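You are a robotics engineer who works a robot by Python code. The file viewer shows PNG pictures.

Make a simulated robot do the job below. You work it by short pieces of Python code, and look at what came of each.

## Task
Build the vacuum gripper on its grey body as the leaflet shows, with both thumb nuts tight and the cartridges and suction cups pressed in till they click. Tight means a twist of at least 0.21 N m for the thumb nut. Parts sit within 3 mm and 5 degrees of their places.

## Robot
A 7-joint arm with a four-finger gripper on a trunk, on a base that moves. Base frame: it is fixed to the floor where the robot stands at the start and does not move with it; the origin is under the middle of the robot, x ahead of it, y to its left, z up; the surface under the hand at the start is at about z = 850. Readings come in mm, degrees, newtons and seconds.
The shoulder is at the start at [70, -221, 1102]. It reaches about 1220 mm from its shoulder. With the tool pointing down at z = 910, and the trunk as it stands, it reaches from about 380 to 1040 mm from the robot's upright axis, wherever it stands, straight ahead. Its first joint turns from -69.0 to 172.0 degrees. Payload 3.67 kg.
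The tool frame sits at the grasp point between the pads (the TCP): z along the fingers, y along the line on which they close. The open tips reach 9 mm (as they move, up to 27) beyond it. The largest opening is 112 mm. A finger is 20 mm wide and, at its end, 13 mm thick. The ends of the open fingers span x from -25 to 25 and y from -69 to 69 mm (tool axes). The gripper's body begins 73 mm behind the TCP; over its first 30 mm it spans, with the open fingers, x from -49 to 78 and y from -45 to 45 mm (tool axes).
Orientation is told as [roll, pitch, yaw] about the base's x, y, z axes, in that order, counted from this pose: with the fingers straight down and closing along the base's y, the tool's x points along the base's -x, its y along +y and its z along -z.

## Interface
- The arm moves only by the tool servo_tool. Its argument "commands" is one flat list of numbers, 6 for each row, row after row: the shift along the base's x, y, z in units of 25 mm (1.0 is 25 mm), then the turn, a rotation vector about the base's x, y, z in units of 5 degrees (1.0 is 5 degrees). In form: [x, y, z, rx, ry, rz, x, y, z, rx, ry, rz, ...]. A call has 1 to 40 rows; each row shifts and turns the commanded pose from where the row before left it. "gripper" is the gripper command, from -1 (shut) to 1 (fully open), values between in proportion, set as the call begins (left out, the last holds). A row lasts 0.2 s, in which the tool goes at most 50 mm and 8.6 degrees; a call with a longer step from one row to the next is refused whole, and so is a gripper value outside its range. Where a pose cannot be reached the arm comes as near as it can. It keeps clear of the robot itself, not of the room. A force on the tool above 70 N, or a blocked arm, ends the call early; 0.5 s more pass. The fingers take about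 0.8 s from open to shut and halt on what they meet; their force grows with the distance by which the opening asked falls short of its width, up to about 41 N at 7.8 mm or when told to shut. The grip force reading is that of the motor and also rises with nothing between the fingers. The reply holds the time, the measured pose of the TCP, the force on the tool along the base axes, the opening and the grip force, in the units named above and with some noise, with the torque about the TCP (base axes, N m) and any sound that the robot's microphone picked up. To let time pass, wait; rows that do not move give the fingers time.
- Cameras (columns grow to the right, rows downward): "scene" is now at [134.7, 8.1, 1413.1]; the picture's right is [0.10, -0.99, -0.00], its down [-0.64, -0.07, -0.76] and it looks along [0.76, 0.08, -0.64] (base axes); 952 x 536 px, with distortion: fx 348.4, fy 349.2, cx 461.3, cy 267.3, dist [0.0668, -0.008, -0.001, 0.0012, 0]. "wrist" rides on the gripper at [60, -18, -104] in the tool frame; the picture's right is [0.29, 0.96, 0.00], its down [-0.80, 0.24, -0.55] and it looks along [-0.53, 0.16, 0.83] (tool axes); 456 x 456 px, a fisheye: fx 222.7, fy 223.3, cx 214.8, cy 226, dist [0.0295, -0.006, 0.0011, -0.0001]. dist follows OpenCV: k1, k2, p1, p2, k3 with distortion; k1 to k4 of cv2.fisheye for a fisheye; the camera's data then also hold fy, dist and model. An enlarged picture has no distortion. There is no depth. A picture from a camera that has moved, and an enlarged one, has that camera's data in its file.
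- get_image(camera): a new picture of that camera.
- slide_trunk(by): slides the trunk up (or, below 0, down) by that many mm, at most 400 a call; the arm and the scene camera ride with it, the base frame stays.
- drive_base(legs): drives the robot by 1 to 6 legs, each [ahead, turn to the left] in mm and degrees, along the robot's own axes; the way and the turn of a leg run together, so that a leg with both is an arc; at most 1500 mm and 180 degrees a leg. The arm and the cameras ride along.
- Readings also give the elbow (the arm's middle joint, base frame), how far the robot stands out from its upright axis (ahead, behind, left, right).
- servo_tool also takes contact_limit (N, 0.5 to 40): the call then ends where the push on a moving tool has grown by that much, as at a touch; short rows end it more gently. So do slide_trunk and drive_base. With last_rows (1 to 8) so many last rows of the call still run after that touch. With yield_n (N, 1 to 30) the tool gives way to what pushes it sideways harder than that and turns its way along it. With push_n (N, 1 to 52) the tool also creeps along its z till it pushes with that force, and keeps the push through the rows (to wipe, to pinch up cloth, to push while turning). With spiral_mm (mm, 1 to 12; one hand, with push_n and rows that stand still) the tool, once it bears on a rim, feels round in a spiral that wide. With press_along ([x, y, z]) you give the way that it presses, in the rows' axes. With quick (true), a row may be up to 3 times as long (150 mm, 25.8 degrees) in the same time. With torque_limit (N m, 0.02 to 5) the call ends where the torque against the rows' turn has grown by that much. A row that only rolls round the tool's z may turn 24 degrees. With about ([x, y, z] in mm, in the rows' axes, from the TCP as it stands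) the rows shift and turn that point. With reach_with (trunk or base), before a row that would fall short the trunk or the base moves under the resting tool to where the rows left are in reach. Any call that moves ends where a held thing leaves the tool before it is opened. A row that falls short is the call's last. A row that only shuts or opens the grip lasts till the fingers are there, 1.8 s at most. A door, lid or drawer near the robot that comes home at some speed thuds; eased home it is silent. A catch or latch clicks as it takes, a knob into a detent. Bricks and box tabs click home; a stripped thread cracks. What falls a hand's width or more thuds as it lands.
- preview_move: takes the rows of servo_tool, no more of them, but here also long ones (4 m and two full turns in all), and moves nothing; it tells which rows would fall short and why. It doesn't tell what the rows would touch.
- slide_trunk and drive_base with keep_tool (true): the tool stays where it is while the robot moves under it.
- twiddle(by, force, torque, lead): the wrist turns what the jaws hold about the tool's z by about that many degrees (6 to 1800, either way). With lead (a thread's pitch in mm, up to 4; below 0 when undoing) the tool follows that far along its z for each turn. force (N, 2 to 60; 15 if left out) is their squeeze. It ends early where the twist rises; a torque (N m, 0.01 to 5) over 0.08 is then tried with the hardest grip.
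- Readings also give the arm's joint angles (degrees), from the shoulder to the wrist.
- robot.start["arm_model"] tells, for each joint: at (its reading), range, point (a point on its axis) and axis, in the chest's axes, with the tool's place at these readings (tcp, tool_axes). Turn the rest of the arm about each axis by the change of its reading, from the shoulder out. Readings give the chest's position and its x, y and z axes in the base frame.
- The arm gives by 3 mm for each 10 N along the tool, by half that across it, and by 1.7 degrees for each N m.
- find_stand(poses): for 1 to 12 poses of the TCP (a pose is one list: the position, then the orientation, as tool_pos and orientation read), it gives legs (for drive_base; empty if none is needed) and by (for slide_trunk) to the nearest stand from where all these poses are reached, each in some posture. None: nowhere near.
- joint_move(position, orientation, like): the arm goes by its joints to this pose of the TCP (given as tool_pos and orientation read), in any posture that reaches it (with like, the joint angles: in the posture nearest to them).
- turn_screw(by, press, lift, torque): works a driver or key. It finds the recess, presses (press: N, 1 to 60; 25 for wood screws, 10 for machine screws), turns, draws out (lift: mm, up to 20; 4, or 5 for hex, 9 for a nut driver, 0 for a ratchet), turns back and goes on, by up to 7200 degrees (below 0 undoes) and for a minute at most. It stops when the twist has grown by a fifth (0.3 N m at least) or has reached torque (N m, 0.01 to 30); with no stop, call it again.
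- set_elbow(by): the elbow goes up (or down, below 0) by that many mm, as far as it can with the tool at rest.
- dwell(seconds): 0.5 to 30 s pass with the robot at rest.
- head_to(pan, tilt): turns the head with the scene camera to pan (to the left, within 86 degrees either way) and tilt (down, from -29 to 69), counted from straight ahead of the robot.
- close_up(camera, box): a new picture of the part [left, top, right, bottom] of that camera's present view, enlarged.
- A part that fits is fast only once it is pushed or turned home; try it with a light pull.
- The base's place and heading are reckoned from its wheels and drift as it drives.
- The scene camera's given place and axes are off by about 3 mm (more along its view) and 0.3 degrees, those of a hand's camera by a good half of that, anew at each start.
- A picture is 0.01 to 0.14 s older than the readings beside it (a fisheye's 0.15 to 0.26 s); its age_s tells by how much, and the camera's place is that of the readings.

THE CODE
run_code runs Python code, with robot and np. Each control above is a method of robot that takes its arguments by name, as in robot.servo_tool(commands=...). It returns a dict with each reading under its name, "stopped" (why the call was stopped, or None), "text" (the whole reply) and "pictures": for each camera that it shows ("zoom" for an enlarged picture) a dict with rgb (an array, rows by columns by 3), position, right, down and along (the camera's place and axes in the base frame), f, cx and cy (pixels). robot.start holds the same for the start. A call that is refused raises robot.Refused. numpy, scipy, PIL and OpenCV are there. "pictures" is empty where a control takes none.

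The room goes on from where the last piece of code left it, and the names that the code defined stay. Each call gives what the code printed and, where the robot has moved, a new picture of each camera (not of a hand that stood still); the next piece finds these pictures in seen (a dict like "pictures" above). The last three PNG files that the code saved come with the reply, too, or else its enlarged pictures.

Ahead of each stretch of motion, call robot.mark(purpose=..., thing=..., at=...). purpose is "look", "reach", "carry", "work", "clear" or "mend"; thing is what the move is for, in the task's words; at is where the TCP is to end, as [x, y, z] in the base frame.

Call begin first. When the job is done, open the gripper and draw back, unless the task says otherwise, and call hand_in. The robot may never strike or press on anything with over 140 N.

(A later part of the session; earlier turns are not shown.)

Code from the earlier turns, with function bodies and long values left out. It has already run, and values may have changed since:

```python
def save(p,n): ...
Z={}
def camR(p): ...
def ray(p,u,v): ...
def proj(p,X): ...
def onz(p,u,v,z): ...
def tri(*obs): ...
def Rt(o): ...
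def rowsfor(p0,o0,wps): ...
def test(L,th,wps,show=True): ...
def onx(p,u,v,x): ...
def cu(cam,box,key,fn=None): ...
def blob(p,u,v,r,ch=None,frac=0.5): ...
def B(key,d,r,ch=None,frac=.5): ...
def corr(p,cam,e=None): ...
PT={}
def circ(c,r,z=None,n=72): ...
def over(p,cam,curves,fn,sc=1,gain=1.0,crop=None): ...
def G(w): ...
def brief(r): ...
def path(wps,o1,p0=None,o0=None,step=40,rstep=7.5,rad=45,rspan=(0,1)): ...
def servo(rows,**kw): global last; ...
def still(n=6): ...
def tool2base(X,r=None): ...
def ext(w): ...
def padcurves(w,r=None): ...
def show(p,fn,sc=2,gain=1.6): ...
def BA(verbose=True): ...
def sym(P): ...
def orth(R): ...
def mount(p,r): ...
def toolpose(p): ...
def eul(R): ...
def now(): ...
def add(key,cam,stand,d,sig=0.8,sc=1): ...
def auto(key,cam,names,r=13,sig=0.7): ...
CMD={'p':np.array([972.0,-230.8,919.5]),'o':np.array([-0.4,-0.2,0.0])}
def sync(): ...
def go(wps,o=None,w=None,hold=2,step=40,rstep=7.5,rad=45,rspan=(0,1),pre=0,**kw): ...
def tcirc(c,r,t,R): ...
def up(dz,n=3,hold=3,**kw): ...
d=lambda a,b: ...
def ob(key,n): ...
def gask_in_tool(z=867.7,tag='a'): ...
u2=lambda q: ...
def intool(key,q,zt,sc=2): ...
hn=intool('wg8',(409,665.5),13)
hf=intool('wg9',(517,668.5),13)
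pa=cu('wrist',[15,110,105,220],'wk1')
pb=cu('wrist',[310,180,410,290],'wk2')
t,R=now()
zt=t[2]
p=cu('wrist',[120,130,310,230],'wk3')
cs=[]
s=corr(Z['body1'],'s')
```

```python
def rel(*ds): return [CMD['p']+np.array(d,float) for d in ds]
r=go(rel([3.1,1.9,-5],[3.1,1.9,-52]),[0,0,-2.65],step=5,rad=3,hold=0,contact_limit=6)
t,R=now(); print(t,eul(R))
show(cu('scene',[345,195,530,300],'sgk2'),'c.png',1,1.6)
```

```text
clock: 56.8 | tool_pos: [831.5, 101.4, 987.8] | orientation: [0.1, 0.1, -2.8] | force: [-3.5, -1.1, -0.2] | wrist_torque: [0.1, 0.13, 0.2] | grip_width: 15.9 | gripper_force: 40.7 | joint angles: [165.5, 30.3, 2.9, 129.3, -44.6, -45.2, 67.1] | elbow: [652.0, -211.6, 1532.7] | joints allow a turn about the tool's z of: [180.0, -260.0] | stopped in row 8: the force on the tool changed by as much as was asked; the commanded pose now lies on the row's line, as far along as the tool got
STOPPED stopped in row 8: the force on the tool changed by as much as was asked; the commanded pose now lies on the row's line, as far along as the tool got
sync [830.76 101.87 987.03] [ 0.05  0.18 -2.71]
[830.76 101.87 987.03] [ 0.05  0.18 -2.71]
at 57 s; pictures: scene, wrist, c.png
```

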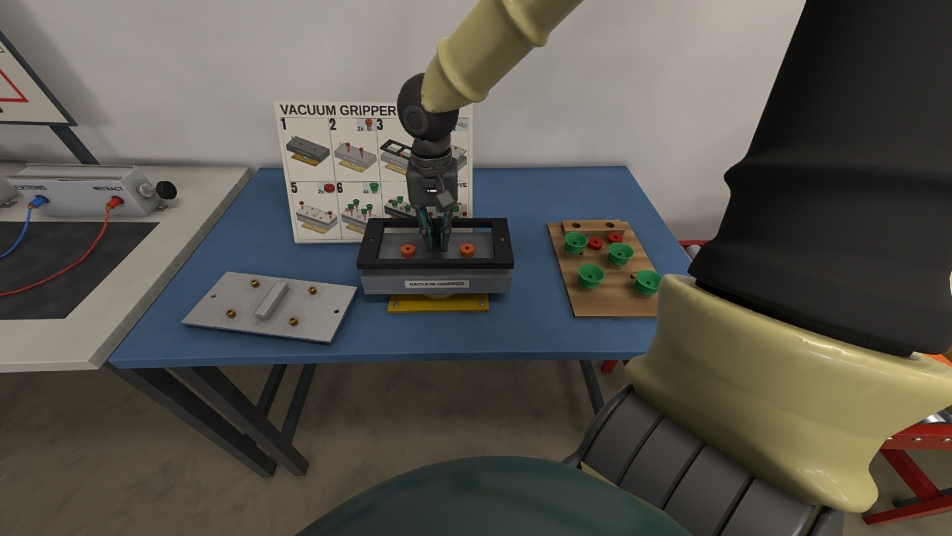

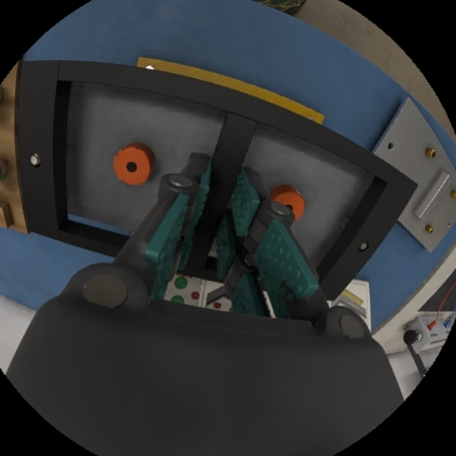

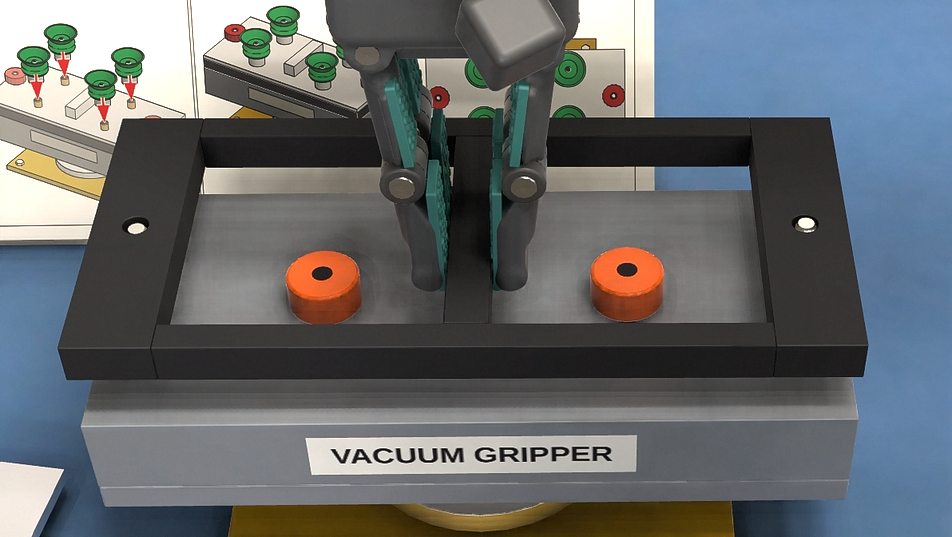

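```python
r=go(rel([-1.2,-0.6,-3],[-1.2,-0.6,-26]),step=5,rad=2,hold=0,contact_limit=8)
show(cu('scene',[345,195,530,300],'sgk2'),'c.png',1,1.6)
```

```text
clock: 58.9 | tool_pos: [831.9, 101.5, 966.7] | orientation: [0.0, 0.0, -2.8] | force: [-1.3, 0.2, -2.7] | wrist_torque: [0.06, 0.04, 0.04] | grip_width: 15.9 | gripper_force: 40.8 | joint angles: [163.3, 29.3, 2.1, 129.9, -45.6, -42.1, 67.7] | elbow: [664.0, -197.0, 1527.1] | joints allow a turn about the tool's z of: [180.0, -260.0] | stopped in row 8: the force on the tool changed by as much as was asked; the commanded pose now lies on the row's line, as far along as the tool got
STOPPED stopped in row 8: the force on the tool changed by as much as was asked; the commanded pose now lies on the row's line, as far along as the tool got
sync [829.2  101.03 965.87] [-0.09 -0.   -2.78]
at 59 s; pictures: scene, wrist, c.png
```

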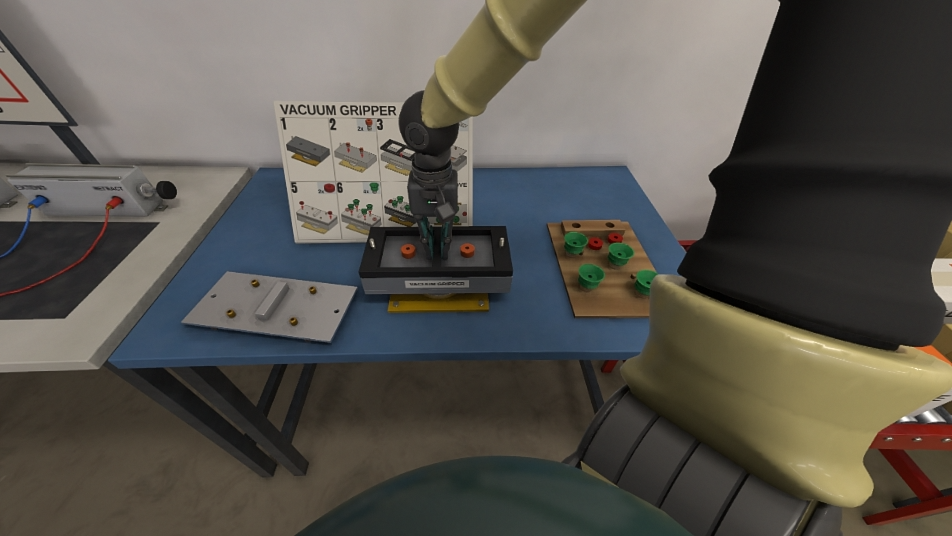

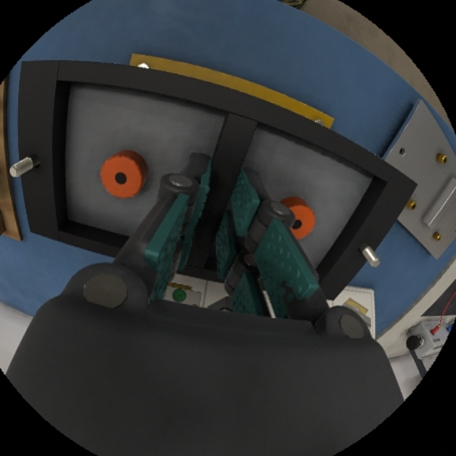

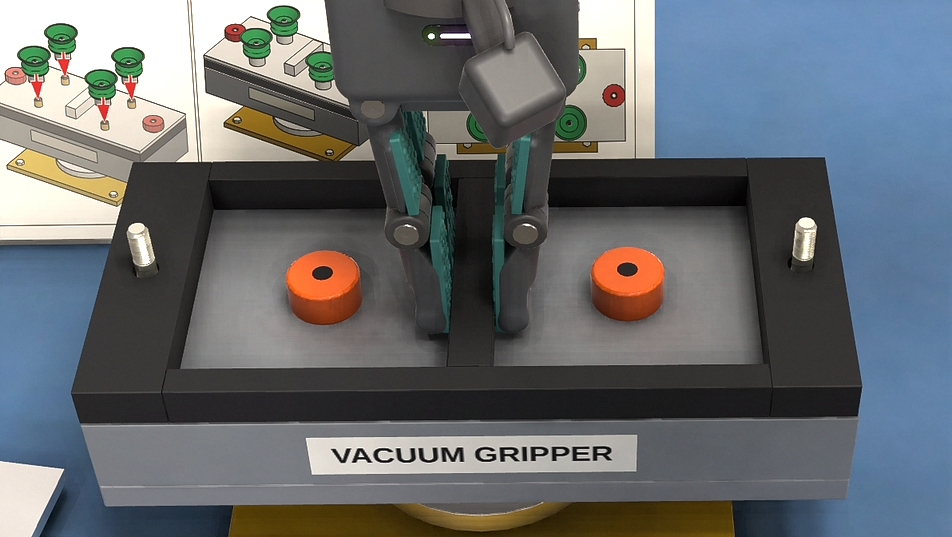

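```python
s=corr(Z['plate1'],'s')
for z in (872,874,876):
    a,b=onz(s,183,216.5,z),onz(s,803.5,298.5,z); print(z,np.linalg.norm(a-b),(a+b)/2,-np.degrees(np.arctan2(*(a-b)[:2])))
a,b=onz(s,183,216.5,873.5),onz(s,803.5,298.5,873.5); pc=(a+b)/2; pyaw=-np.degrees(np.arctan2(*(a-b)[:2]))
robot.mark(purpose='clear',thing='gasket',at=[830,101,1025])
servo(np.zeros((1,6)),gripper=G(38))
CMD['p']=np.array([830.5,101.2,966.3]); CMD['o']=np.array([0,0,-2.75])
robot.mark(purpose='reach',thing='plate',at=[pc[0],pc[1],903])
go([[830.5,101.2,1035],[pc[0],pc[1],1025],[pc[0],pc[1],945]],[0,0,pyaw],rad=60,rspan=(0.15,0.9),hold=3)
t,R=now(); print(t,eul(R))
pa=cu('wrist',[40,60,190,240],'wp1'); pb=cu('wrist',[190,90,400,290],'wp2')
show(pa,'a.png',2,1.1); show(pb,'b.png',2,1.1)
```

```text
872 248.26218016081782 [777.15 418.22 872.  ] -12.452107783140606
874 247.33106444406235 [775.45 416.97 874.  ] -12.452107783140622
876 246.39994872730688 [773.75 415.71 876.  ] -12.452107783140638
clock: 59.5 | tool_pos: [830.9, 102.1, 965.8] | orientation: [0.0, 0.0, -2.8] | force: [-0.4, 0.5, 0.5] | mean force: [-0.53, -0.05, -0.91] | wrist_torque: [0.01, -0.02, 0.02] | grip_width: 37.5 | gripper_force: 0.2 | joint angles: [163.2, 29.3, 2.2, 129.8, -45.6, -42.1, 67.7] | elbow: [665.0, -196.3, 1525.6] | joints allow a turn about the tool's z of: [180.0, -260.0]
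clock: 63.0 | tool_pos: [776.6, 417.0, 946.8] | orientation: [0.0, 0.0, -12.2] | force: [-0.6, 0.0, 0.0] | mean force: [0.48, 0.19, -0.44] | wrist_torque: [-0.01, 0.02, 0.0] | grip_width: 37.5 | gripper_force: 0.0 | joint angles: [144.2, 3.8, 25.2, 109.5, -26.5, -41.6, 86.3] | elbow: [666.4, 90.8, 1506.3] | joints allow a turn about the tool's z of: [90.0, -290.0]
[776.14 416.63 946.07] [ -0.15   0.08 -12.19]
at 63 s; pictures: scene, wrist, a.png, b.png
```

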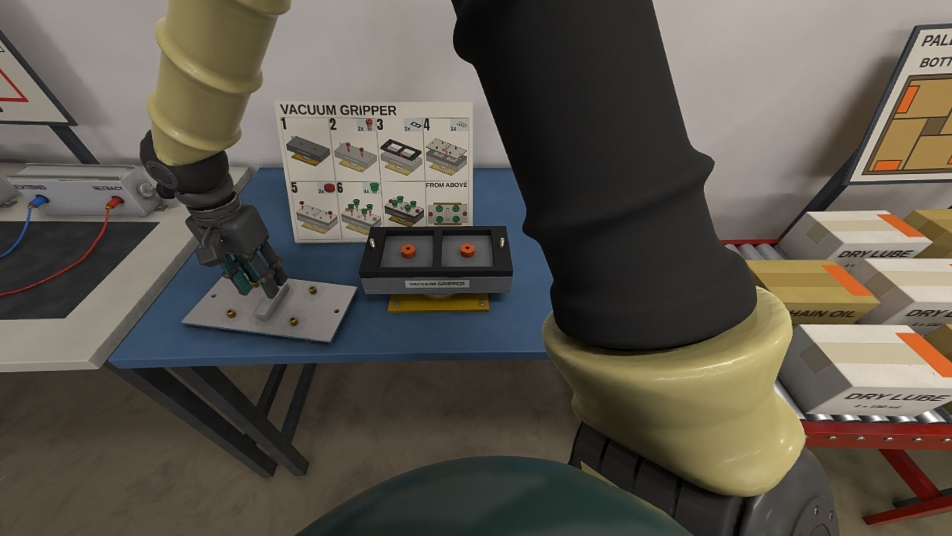

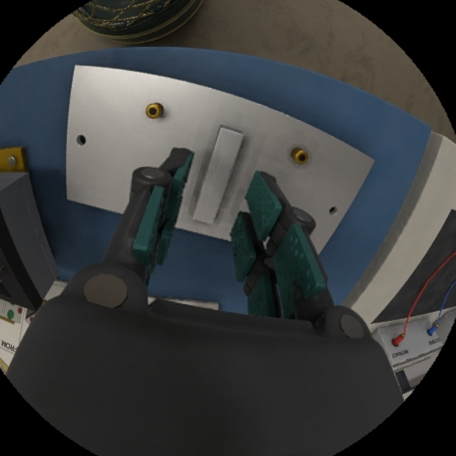

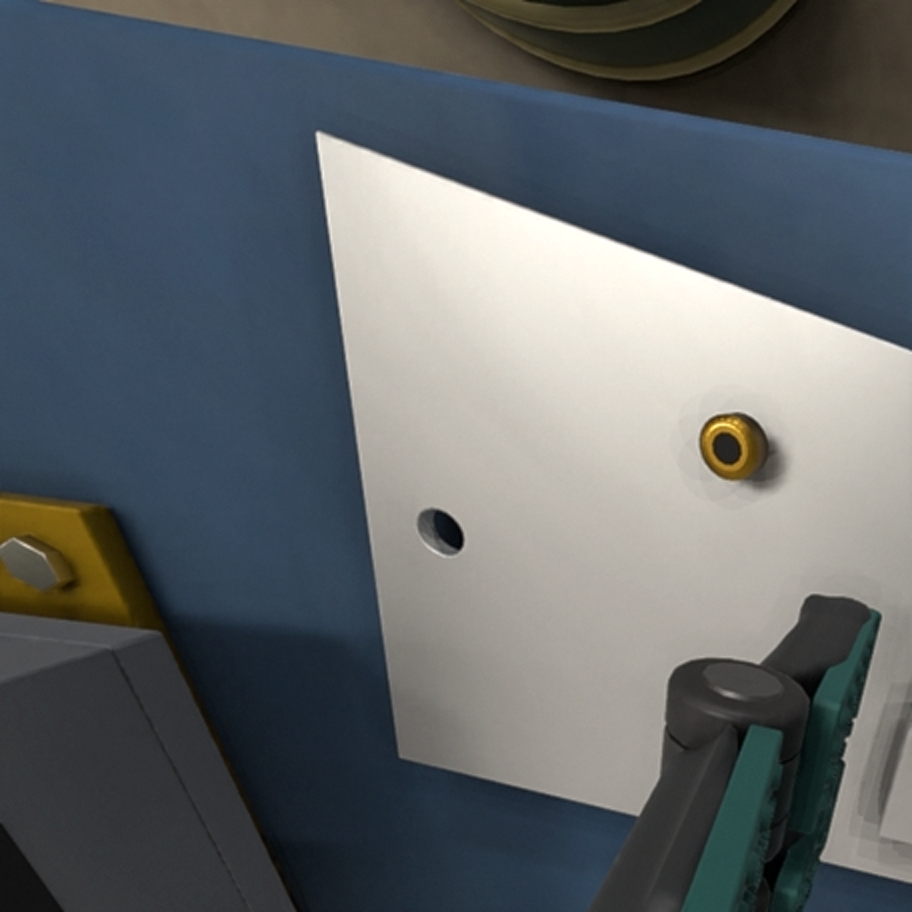

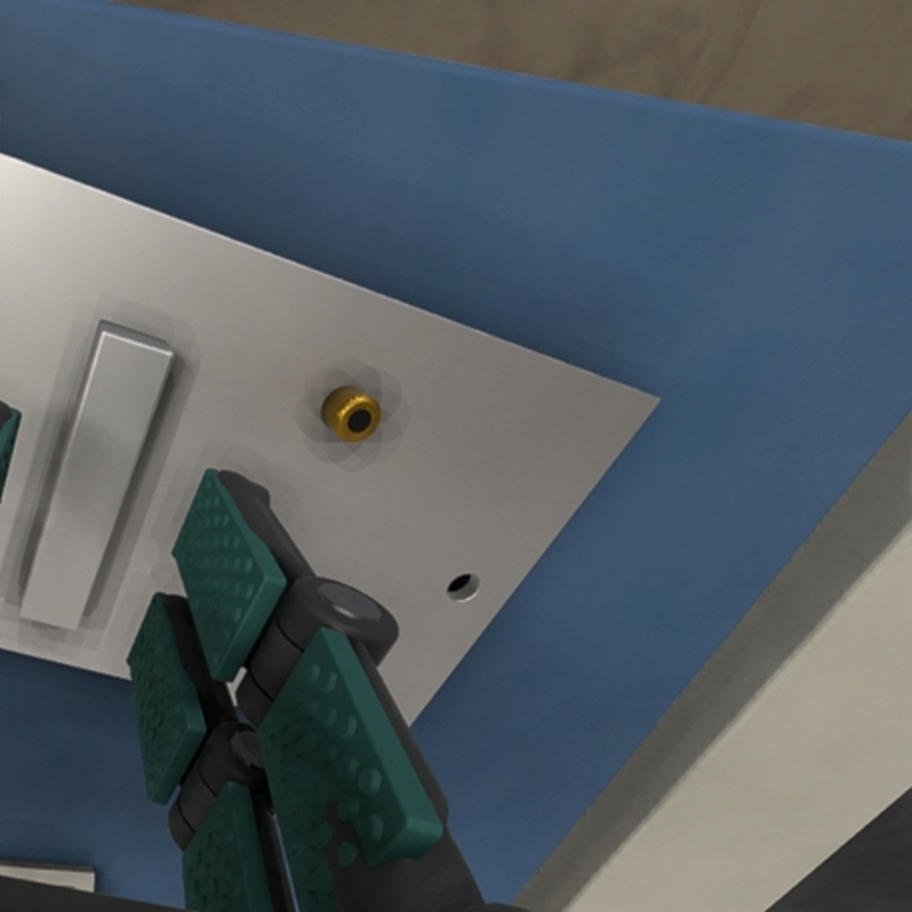

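```python
for zt in (72,73,74,75):
    a=intool('wp1',(440.5,532),zt); b=intool('wp2',(463.5,587.5),zt); print(zt,a,b,np.linalg.norm(a-b),(a+b)/2,np.degrees(np.arctan2((b-a)[0],(b-a)[1])))
for zt in (61,62): print(intool('wp1',(727,448),zt),intool('wp2',(358.5,419.5),zt))
for zt in (55,56,57,58): print(zt,[intool('wp2',q,zt)[:2] for q in [(102,332),(173,352),(78,630),(21,618)]])
s=corr(Z['plate1'],'s'); print([onz(s,*q,884.5) for q in [(382,142),(674.5,178.5),(262,297),(577,340)]])
for z in (888,890,892): print(z,np.mean([onz(s,*q,z) for q in [(388,312),(434,317),(546,149),(504,145)]],0))
```

```text
72 [  -0.21 -120.18   72.  ] [ -0.97 124.65  72.  ] 244.83303978449348 [-0.59  2.24 72.  ] -0.17719976481778554
73 [  -0.55 -120.76   73.  ] [ -1.31 125.46  73.  ] 246.22049412682463 [-0.93  2.35 73.  ] -0.17719976481778454
74 [  -0.89 -121.34   74.  ] [ -1.66 126.26  74.  ] 247.6079484691557 [-1.28  2.46 74.  ] -0.17719976481778688
75 [  -1.24 -121.93   75.  ] [ -2.01 127.07  75.  ] 248.99540281148685 [-1.62  2.57 75.  ] -0.17719976481778588
[ 37.03 -56.95  61.  ] [36.8  61.82 61.  ]
[ 36.89 -57.18  62.  ] [36.66 62.3  62.  ]
55 [array([38.21, -6.1 ]), array([38.9 , 10.66]), array([-39.84,  11.5 ]), array([-40.61,  -5.43])]
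56 [array([38.07, -6.03]), array([38.77, 10.84]), array([-40.47,  11.69]), array([-41.24,  -5.35])]
57 [array([37.94, -5.96]), array([38.64, 11.02]), array([-41.09,  11.87]), array([-41.87,  -5.27])]
58 [array([37.8 , -5.89]), array([38.5 , 11.19]), array([-41.72,  12.05]), array([-42.5,  -5.2])]
[array([826.62, 468.35, 884.5 ]), array([800.93, 351.49, 884.5 ]), array([752.51, 484.66, 884.5 ]), array([726.67, 367.47, 884.5 ])]
888 [778.  418.6 888. ]
890 [776.25 417.31 890.  ]
892 [774.49 416.02 892.  ]
at 63 s; pictures: none, as the robot has not moved
```

```python
robot.mark(purpose='reach',thing='plate',at=[778.2,418.8,901])
go([CMD['p']+[1.7,1.9,-45.4]],[0,0,-12.6],step=16,hold=3)
t,R=now(); print(t,eul(R))
pa=cu('wrist',[20,60,170,240],'wp3'); pb=cu('wrist',[200,100,410,300],'wp4')
def holes(ka,kb,zt,ya=124):
    t,R=toolpose(Z[ka]); out=[]
    for k,sy in ((ka,-1),(kb,1)):
        q=proj(corr(Z[k],'w'),t+R@[0,sy*ya,zt]); out.append(q)
    return out
print([2*q for q in holes('wp3','wp4',29)])
show(pa,'a.png',2,1.1); show(pb,'b.png',2,1.1)
```

```text
clock: 64.4 | tool_pos: [778.8, 418.2, 901.3] | orientation: [0.0, 0.0, -12.2] | force: [0.3, 0.2, 0.4] | mean force: [0.25, 0.09, -0.41] | wrist_torque: [0.0, 0.01, 0.0] | grip_width: 37.5 | gripper_force: 0.1 | joint angles: [140.8, 1.9, 23.5, 109.6, -26.9, -37.2, 86.4] | elbow: [675.8, 117.5, 1484.4] | joints allow a turn about the tool's z of: [90.0, -290.0]
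[779.22 418.7  900.84] [  0.07   0.08 -12.21]
[array([409.54, 591.66]), array([499.  , 617.43])]
at 64 s; pictures: scene, wrist, a.png, b.png
```

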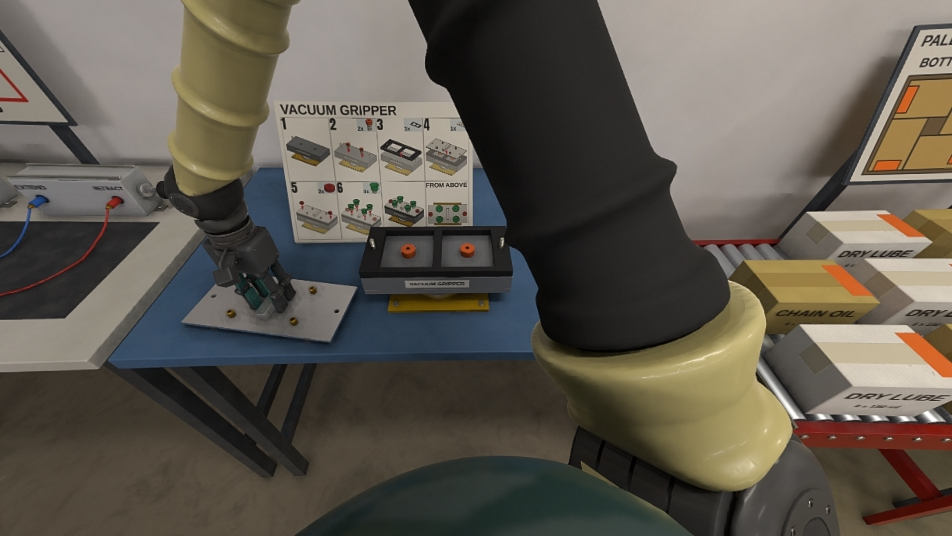

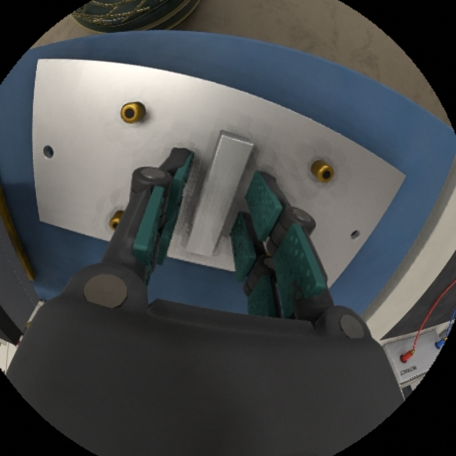

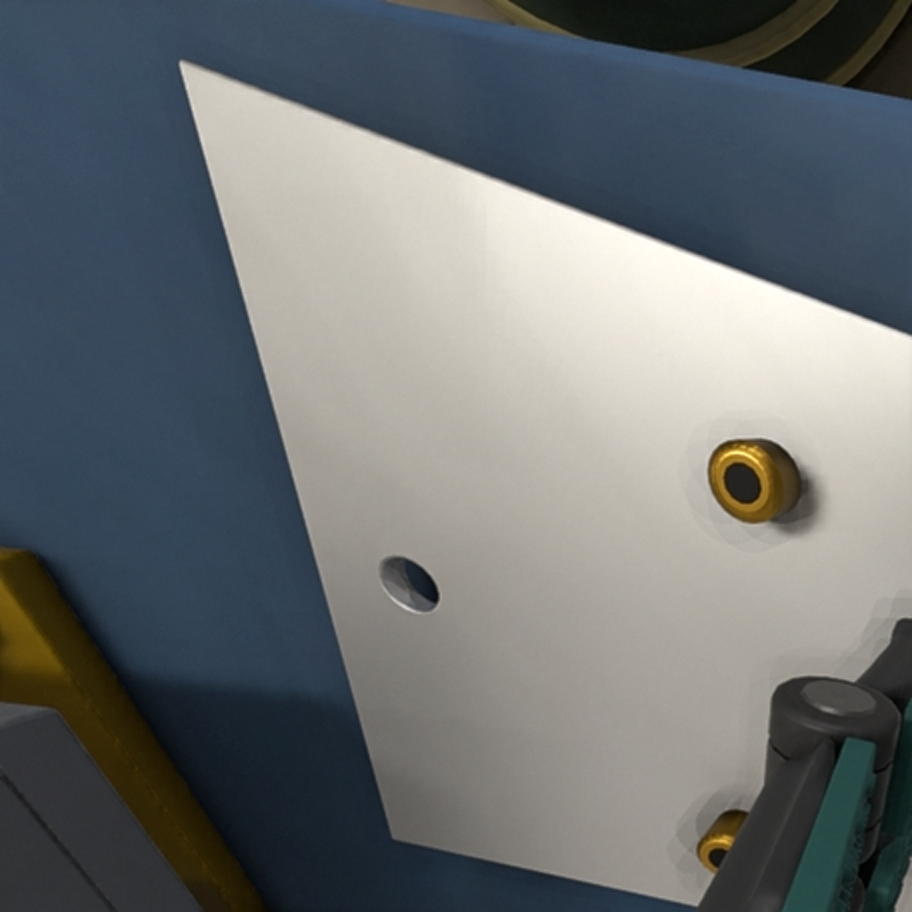

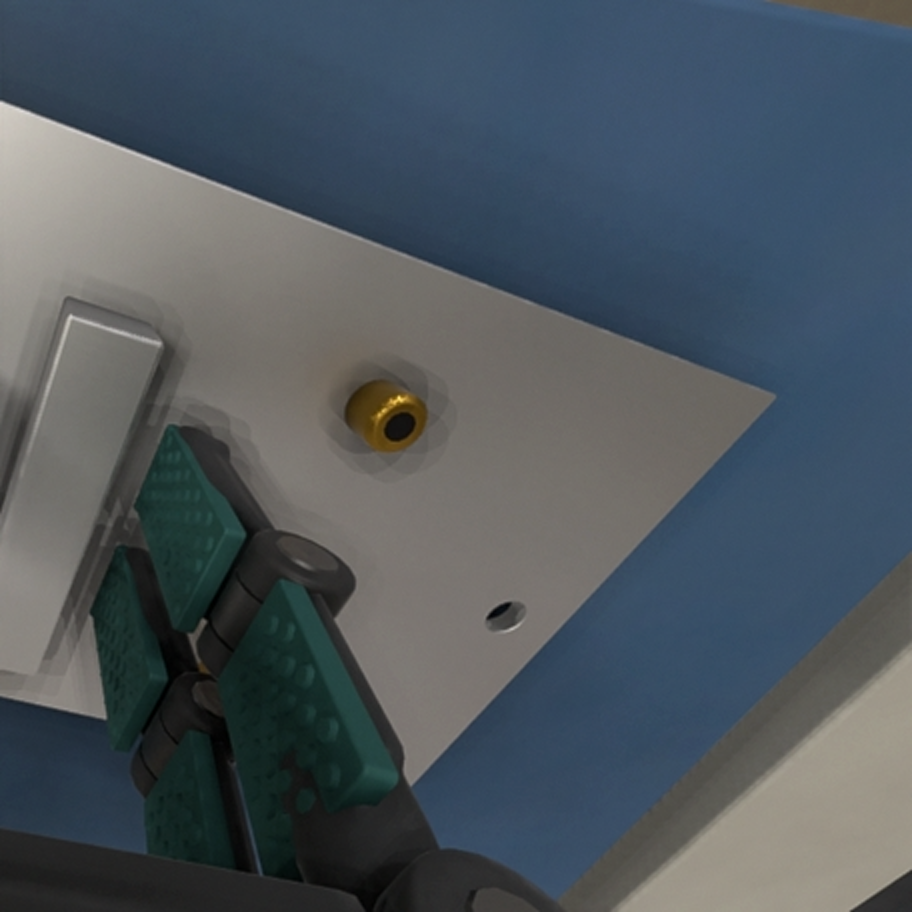

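```python
r=go(rel([-0.3,0.9,0]),w=0,hold=4)
assert 14<r['grip_width']<19
robot.mark(purpose='carry',thing='plate',at=[830.3,101,986])
p0=CMD['p'].copy()
r=go([[p0[0],p0[1],1052],[830,101.2,1052],[830,101.2,1014]],[0,0,-2.75],rad=50,rspan=(0.25,0.85),step=36,hold=3)
t,R=now(); print(t,eul(R))
show(cu('scene',[345,185,530,300],'spl1'),'c.png',1,1.3)
pa=cu('wrist',[20,60,170,240],'wp5'); pb=cu('wrist',[200,100,410,300],'wp6')
show(pa,'a.png',2,1.1); show(pb,'b.png',2,1.1)
```

```text
clock: 66.6 | tool_pos: [777.3, 419.7, 899.6] | orientation: [0.0, 0.1, -12.6] | force: [-0.3, 0.9, 0.1] | mean force: [0.57, -0.65, 0.24] | wrist_torque: [-0.03, -0.05, -0.04] | grip_width: 17.9 | gripper_force: 41.2 | joint angles: [140.8, 1.7, 23.5, 109.5, -26.7, -37.2, 86.7] | elbow: [675.9, 119.0, 1486.0] | joints allow a turn about the tool's z of: [90.0, -290.0]
clock: 70.6 | tool_pos: [829.2, 101.7, 1014.9] | orientation: [0.2, 0.3, -2.7] | force: [-0.8, 0.0, -6.7] | mean force: [0.26, 0.07, -6.56] | wrist_torque: [0.03, -0.01, -0.01] | grip_width: 17.9 | gripper_force: 40.8 | joint angles: [167.6, 35.3, 6.4, 128.5, -47.4, -52.1, 70.1] | elbow: [657.5, -253.0, 1510.1] | joints allow a turn about the tool's z of: [170.0, -260.0]
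[ 830.58  101.78 1014.01] [-0.05  0.26 -2.63]
at 71 s; pictures: scene, wrist, c.png, a.png, b.png
```

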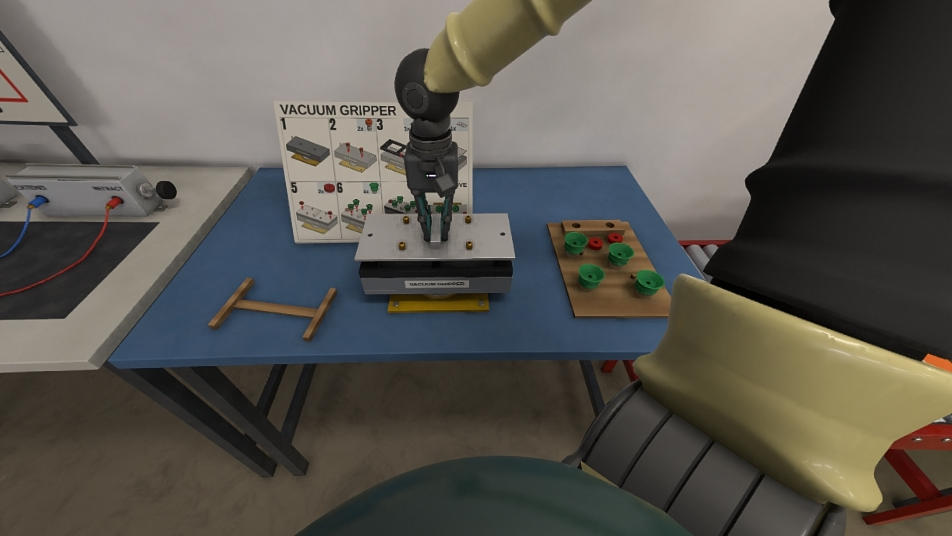

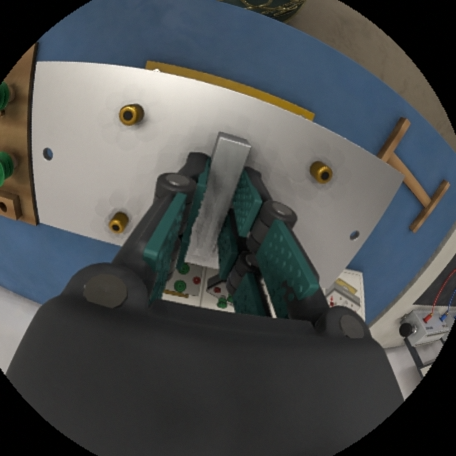

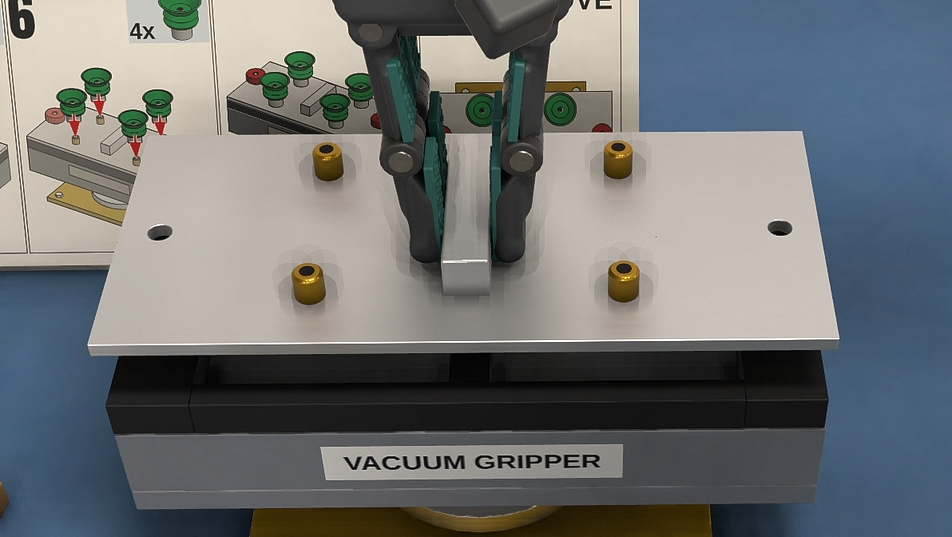

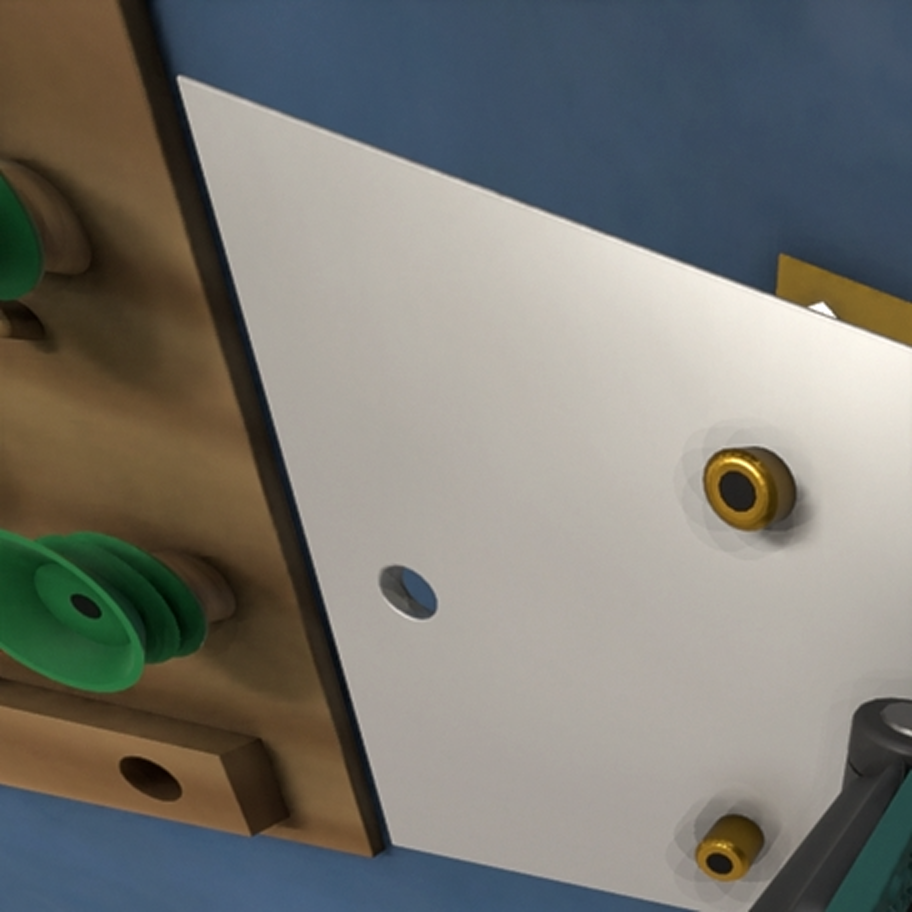

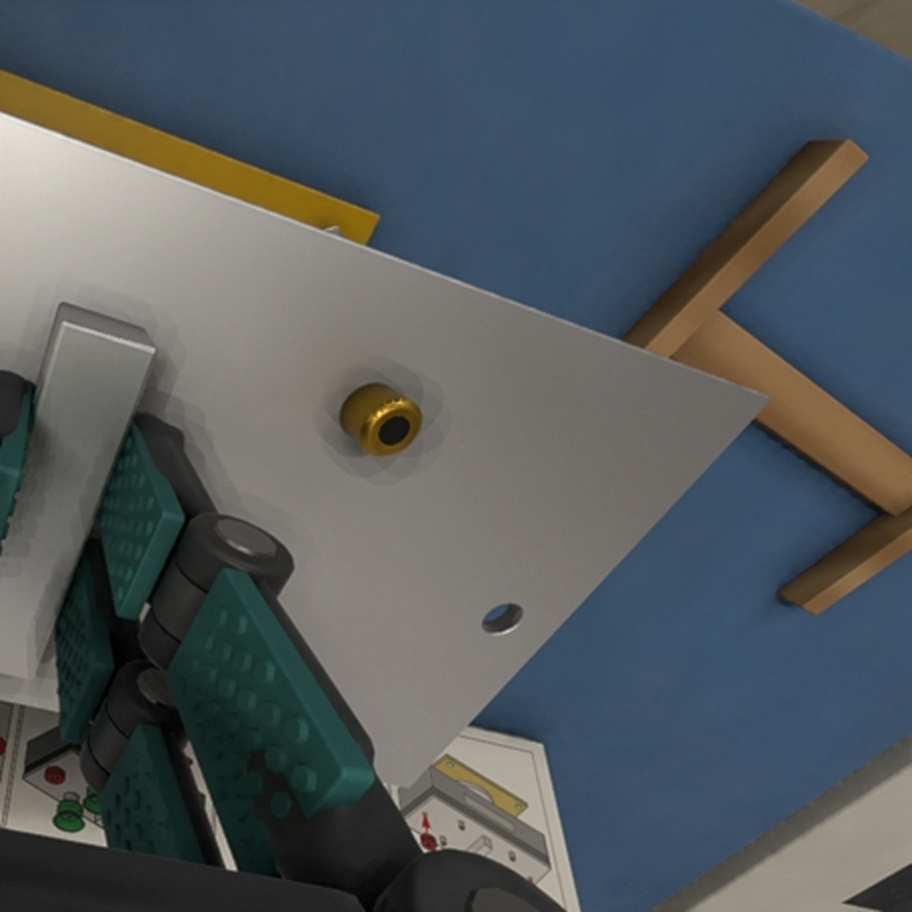

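```python
for zt in (27.5,28,28.5):
    a=intool('wp5',(408.5,592.5),zt); b=intool('wp6',(502.5,619.5),zt); print(zt,a,b,np.linalg.norm(a-b),(a+b)/2)
t,R=now()
a=intool('wp5',(408.5,592.5),28.2); b=intool('wp6',(502.5,619.5),28.2); print(t+R@a,t+R@b)
s=corr(Z['spl1'],'s')
for z in (985.5,986.3,987): 
    a,b=onz(s,160,232,z),onz(s,779.5,228,z); print(z,a,b,np.linalg.norm(a-b))
print('body',onz(s,116,435,937),onz(s,826,429,937))
for zt in (15.5,16.5): print([intool('wp5',q,zt) for q in [(737,490),(719.5,863)]],intool('wp6',(394.5,430),zt))
print([onz(s,*q,998.3) for q in [(327,148),(618,146),(307,271),(624,268.5)]])
```

```text
27.5 [   0.52 -123.1    27.5 ] [  0.48 123.48  27.5 ] 246.5836161209394 [ 0.5   0.19 27.5 ]
28 [   0.3 -123.5   28. ] [  0.25 124.02  28.  ] 247.51791356889314 [ 0.27  0.26 28.  ]
28.5 [   0.07 -123.9    28.5 ] [  0.02 124.55  28.5 ] 248.45221101684692 [ 0.05  0.33 28.5 ]
[824.57 -21.76 985.93] [835.99 225.87 985.7 ]
985.5 [836.23 224.06 985.5 ] [824.   -23.22 985.5 ] 247.577946048574
986.3 [835.26 223.79 986.3 ] [823.05 -23.01 986.3 ] 247.10699436928942
987 [834.41 223.56 987.  ] [822.22 -22.83 987.  ] 246.69491164991533
body [771.65 242.11 937.  ] [758.28 -36.29 937.  ]
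[array([ 38.47, -59.58,  15.5 ]), array([-37.21, -59.52,  15.5 ])] [38.46 59.86 15.5 ]
[array([ 38.29, -59.93,  16.5 ]), array([-38.02, -59.87,  16.5 ])] [38.28 60.5  16.5 ]
[array([870.55, 158.05, 998.3 ]), array([864.81,  38.79, 998.3 ]), array([794.29, 161.63, 998.3 ]), array([788.61,  42.13, 998.3 ])]
at 71 s; pictures: none, as the robot has not moved
```

```python
r=go(rel([-0.3,-0.3,-3],[-0.3,-0.3,-34]),[0,-0.15,-2.75],step=5,rad=2,hold=0,contact_limit=9)
show(cu('scene',[345,195,530,300],'spl2'),'c.png',1,1.3)
```

```text
clock: 72.8 | tool_pos: [831.1, 100.2, 986.8] | orientation: [0.2, 0.1, -2.7] | force: [0.0, 0.6, -6.9] | wrist_torque: [-0.02, -0.01, -0.01] | grip_width: 17.9 | gripper_force: 40.6 | joint angles: [165.2, 35.1, 5.6, 129.6, -50.0, -48.7, 71.8] | elbow: [669.2, -243.9, 1507.0] | joints allow a turn about the tool's z of: [180.0, -260.0] | stopped in row 8: the force on the tool changed by as much as was asked; the commanded pose now lies on the row's line, as far along as the tool got
STOPPED stopped in row 8: the force on the tool changed by as much as was asked; the commanded pose now lies on the row's line, as far along as the tool got
sync [829.84  99.48 988.04] [ 0.15  0.01 -2.59]
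at 73 s; pictures: scene, wrist, c.png
```

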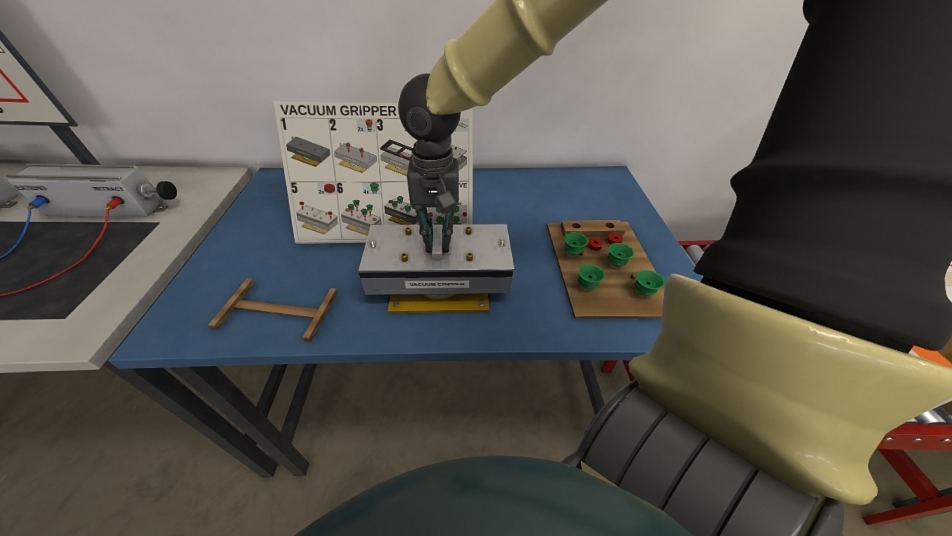

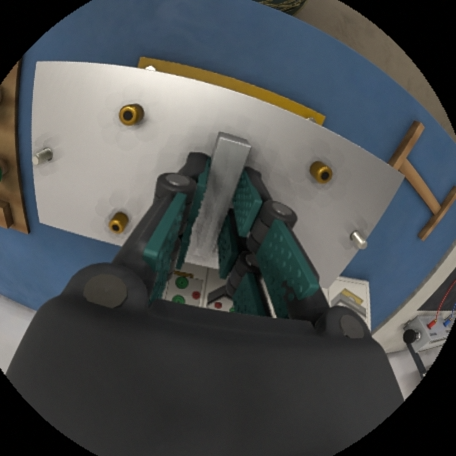

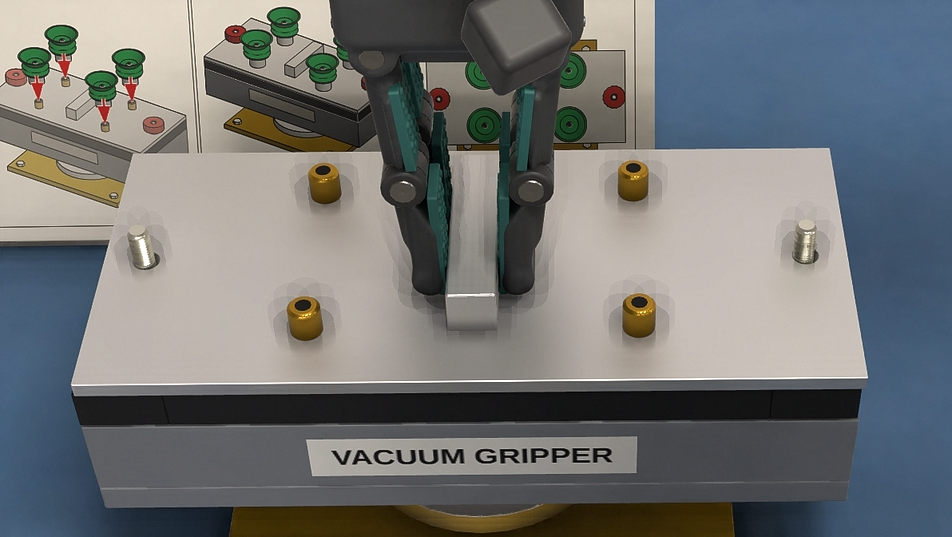

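```python
w=corr(Z['wc1b'],'w'); bk=[onz(w,*q,876.5) for q in [(293,315),(70,234),(272,367),(66,302)]]; print(bk)
print('pegs',[onz(w,*q,869) for q in [(295,195),(135,118)]])
PT.update(nutL=np.array([911.2,-258.6,876.6]),nutR=np.array([924.7,-309.0,876.6]),cupFL=np.array([891.2,-200.3,894.5]),cupM=np.array([849.7,-283.5,894.5]),cupNL=np.array([789.5,-201.3,894.5]),cupNR=np.array([766.5,-306.8,894.5]))
show(cu('scene',[555,212,675,305],'board2'),'a.png',1,1.4)
over(Z['board2'],'s',[circ(PT[n],16) for n in('nutL','nutR')]+[circ(PT[n],25,905.5) for n in('cupFL','cupM','cupNL','cupNR')],'a.png',1,1.4)
def fingers(c,yaw,wd,th=13):
    R=Rt([0,0,yaw]); pts=[]
    for sy in(-1,1):
        for x in np.linspace(-25,25,26):
            for y in (wd/2,wd/2+th/2,wd/2+th): pts.append(c[:2]+(R@[x,sy*y,0])[:2])
    return np.array(pts)
def clear(c,yaw,wd,obst,block=True):
    F=fingers(c,yaw,wd); o={n:np.linalg.norm(F-PT[n][:2],axis=1).min()-r for n,r in obst.items()}
    if block:
        a,b=bk[0][:2],bk[1][:2]; e=(b-a)/np.linalg.norm(b-a); n=np.array([e[1],-e[0]]); n=n if n[0]<0 else -n
        o['block']=((F-a)@n).min()
    return o
cups={n:25 for n in('cupFL','cupM','cupNL','cupNR')}
for nm,ob_ in [('nutL',{**cups,'nutR':16}),('nutL',cups),('nutR',{**cups,'nutL':16}),('nutR',cups)]:
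    print(nm,list(ob_),[(y,round(min(clear(PT[nm],y,39,ob_).values()),1)) for y in range(-90,90,10)])
```

```text
[array([ 952.75, -199.39,  876.5 ]), array([ 947.06, -338.33,  876.5 ]), array([ 991.78, -199.64,  876.5 ]), array([ 986.77, -341.61,  876.5 ])]
pegs [array([ 892.93, -221.81,  869.  ]), array([ 887.45, -309.89,  869.  ])]
nutL ['cupFL', 'cupM', 'cupNL', 'cupNR', 'nutR'] [(-90, np.float64(4.0)), (-80, np.float64(2.0)), (-70, np.float64(-0.5)), (-60, np.float64(-1.7)), (-50, np.float64(-1.8)), (-40, np.float64(-0.6)), (-30, np.float64(-3.3)), (-20, np.float64(-4.6)), (-10, np.float64(-3.0)), (0, np.float64(0.8)), (10, np.float64(3.4)), (20, np.float64(3.5)), (30, np.float64(0.6)), (40, np.float64(-1.3)), (50, np.float64(-4.6)), (60, np.float64(-4.1)), (70, np.float64(-1.2)), (80, np.float64(0.8))]
nutL ['cupFL', 'cupM', 'cupNL', 'cupNR'] [(-90, np.float64(4.0)), (-80, np.float64(2.0)), (-70, np.float64(-0.5)), (-60, np.float64(-1.7)), (-50, np.float64(-1.8)), (-40, np.float64(-0.6)), (-30, np.float64(-2.1)), (-20, np.float64(-4.3)), (-10, np.float64(-3.0)), (0, np.float64(0.8)), (10, np.float64(3.4)), (20, np.float64(3.6)), (30, np.float64(0.6)), (40, np.float64(-1.3)), (50, np.float64(-3.6)), (60, np.float64(-4.1)), (70, np.float64(-1.2)), (80, np.float64(0.8))]
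nutR ['cupFL', 'cupM', 'cupNL', 'cupNR', 'nutL'] [(-90, np.float64(-10.0)), (-80, np.float64(-13.6)), (-70, np.float64(-16.0)), (-60, np.float64(-17.3)), (-50, np.float64(-17.3)), (-40, np.float64(-16.1)), (-30, np.float64(-13.7)), (-20, np.float64(-10.1)), (-10, np.float64(-5.6)), (0, np.float64(-2.8)), (10, np.float64(-7.8)), (20, np.float64(-11.9)), (30, np.float64(-15.0)), (40, np.float64(-16.8)), (50, np.float64(-17.5)), (60, np.float64(-16.9)), (70, np.float64(-15.0)), (80, np.float64(-12.0))]
nutR ['cupFL', 'cupM', 'cupNL', 'cupNR'] [(-90, np.float64(-10.0)), (-80, np.float64(-13.6)), (-70, np.float64(-16.0)), (-60, np.float64(-17.3)), (-50, np.float64(-17.3)), (-40, np.float64(-16.1)), (-30, np.float64(-13.7)), (-20, np.float64(-10.1)), (-10, np.float64(-5.6)), (0, np.float64(-2.8)), (10, np.float64(-7.8)), (20, np.float64(-11.9)), (30, np.float64(-15.0)), (40, np.float64(-16.8)), (50, np.float64(-17.5)), (60, np.float64(-16.9)), (70, np.float64(-15.0)), (80, np.float64(-12.0))]
at 73 s; pictures: a.png
```

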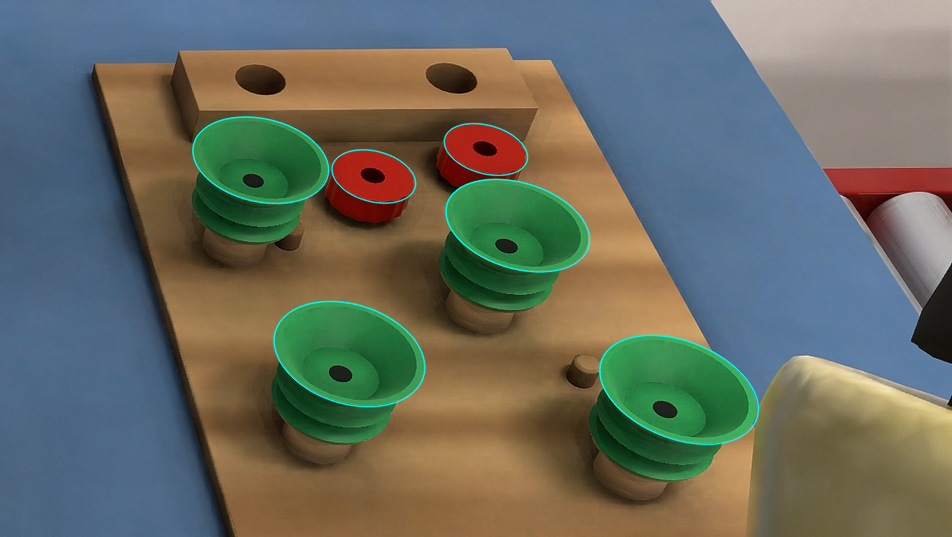

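```python
s=corr(Z['board2'],'s'); w=corr(Z['wc1b'],'w')
print(tri((s,198,111),(w,293,315)),tri((s,538,108),(w,70,234)),tri((s,372,175),(w,224,209)),tri((s,484.5,148),(w,127,206)))
show(cu('scene',[582,226,632,256],'nuts'),'a.png',1,1.7)
show(Z['wc5b'],'b.png',2,1.2)
show(cu('scene',[290,178,342,240],'lf5'),'c.png',1,1.3)
```

```text
(array([ 952.69, -199.46,  878.13]), array([0.42, 0.42])) (array([ 946.63, -338.15,  878.18]), array([0.56, 0.56])) (array([ 910.59, -257.64,  877.5 ]), array([0.03, 0.03])) (array([ 924.44, -308.33,  877.17]), array([0.07, 0.07]))
at 73 s; pictures: a.png, b.png, c.png
```

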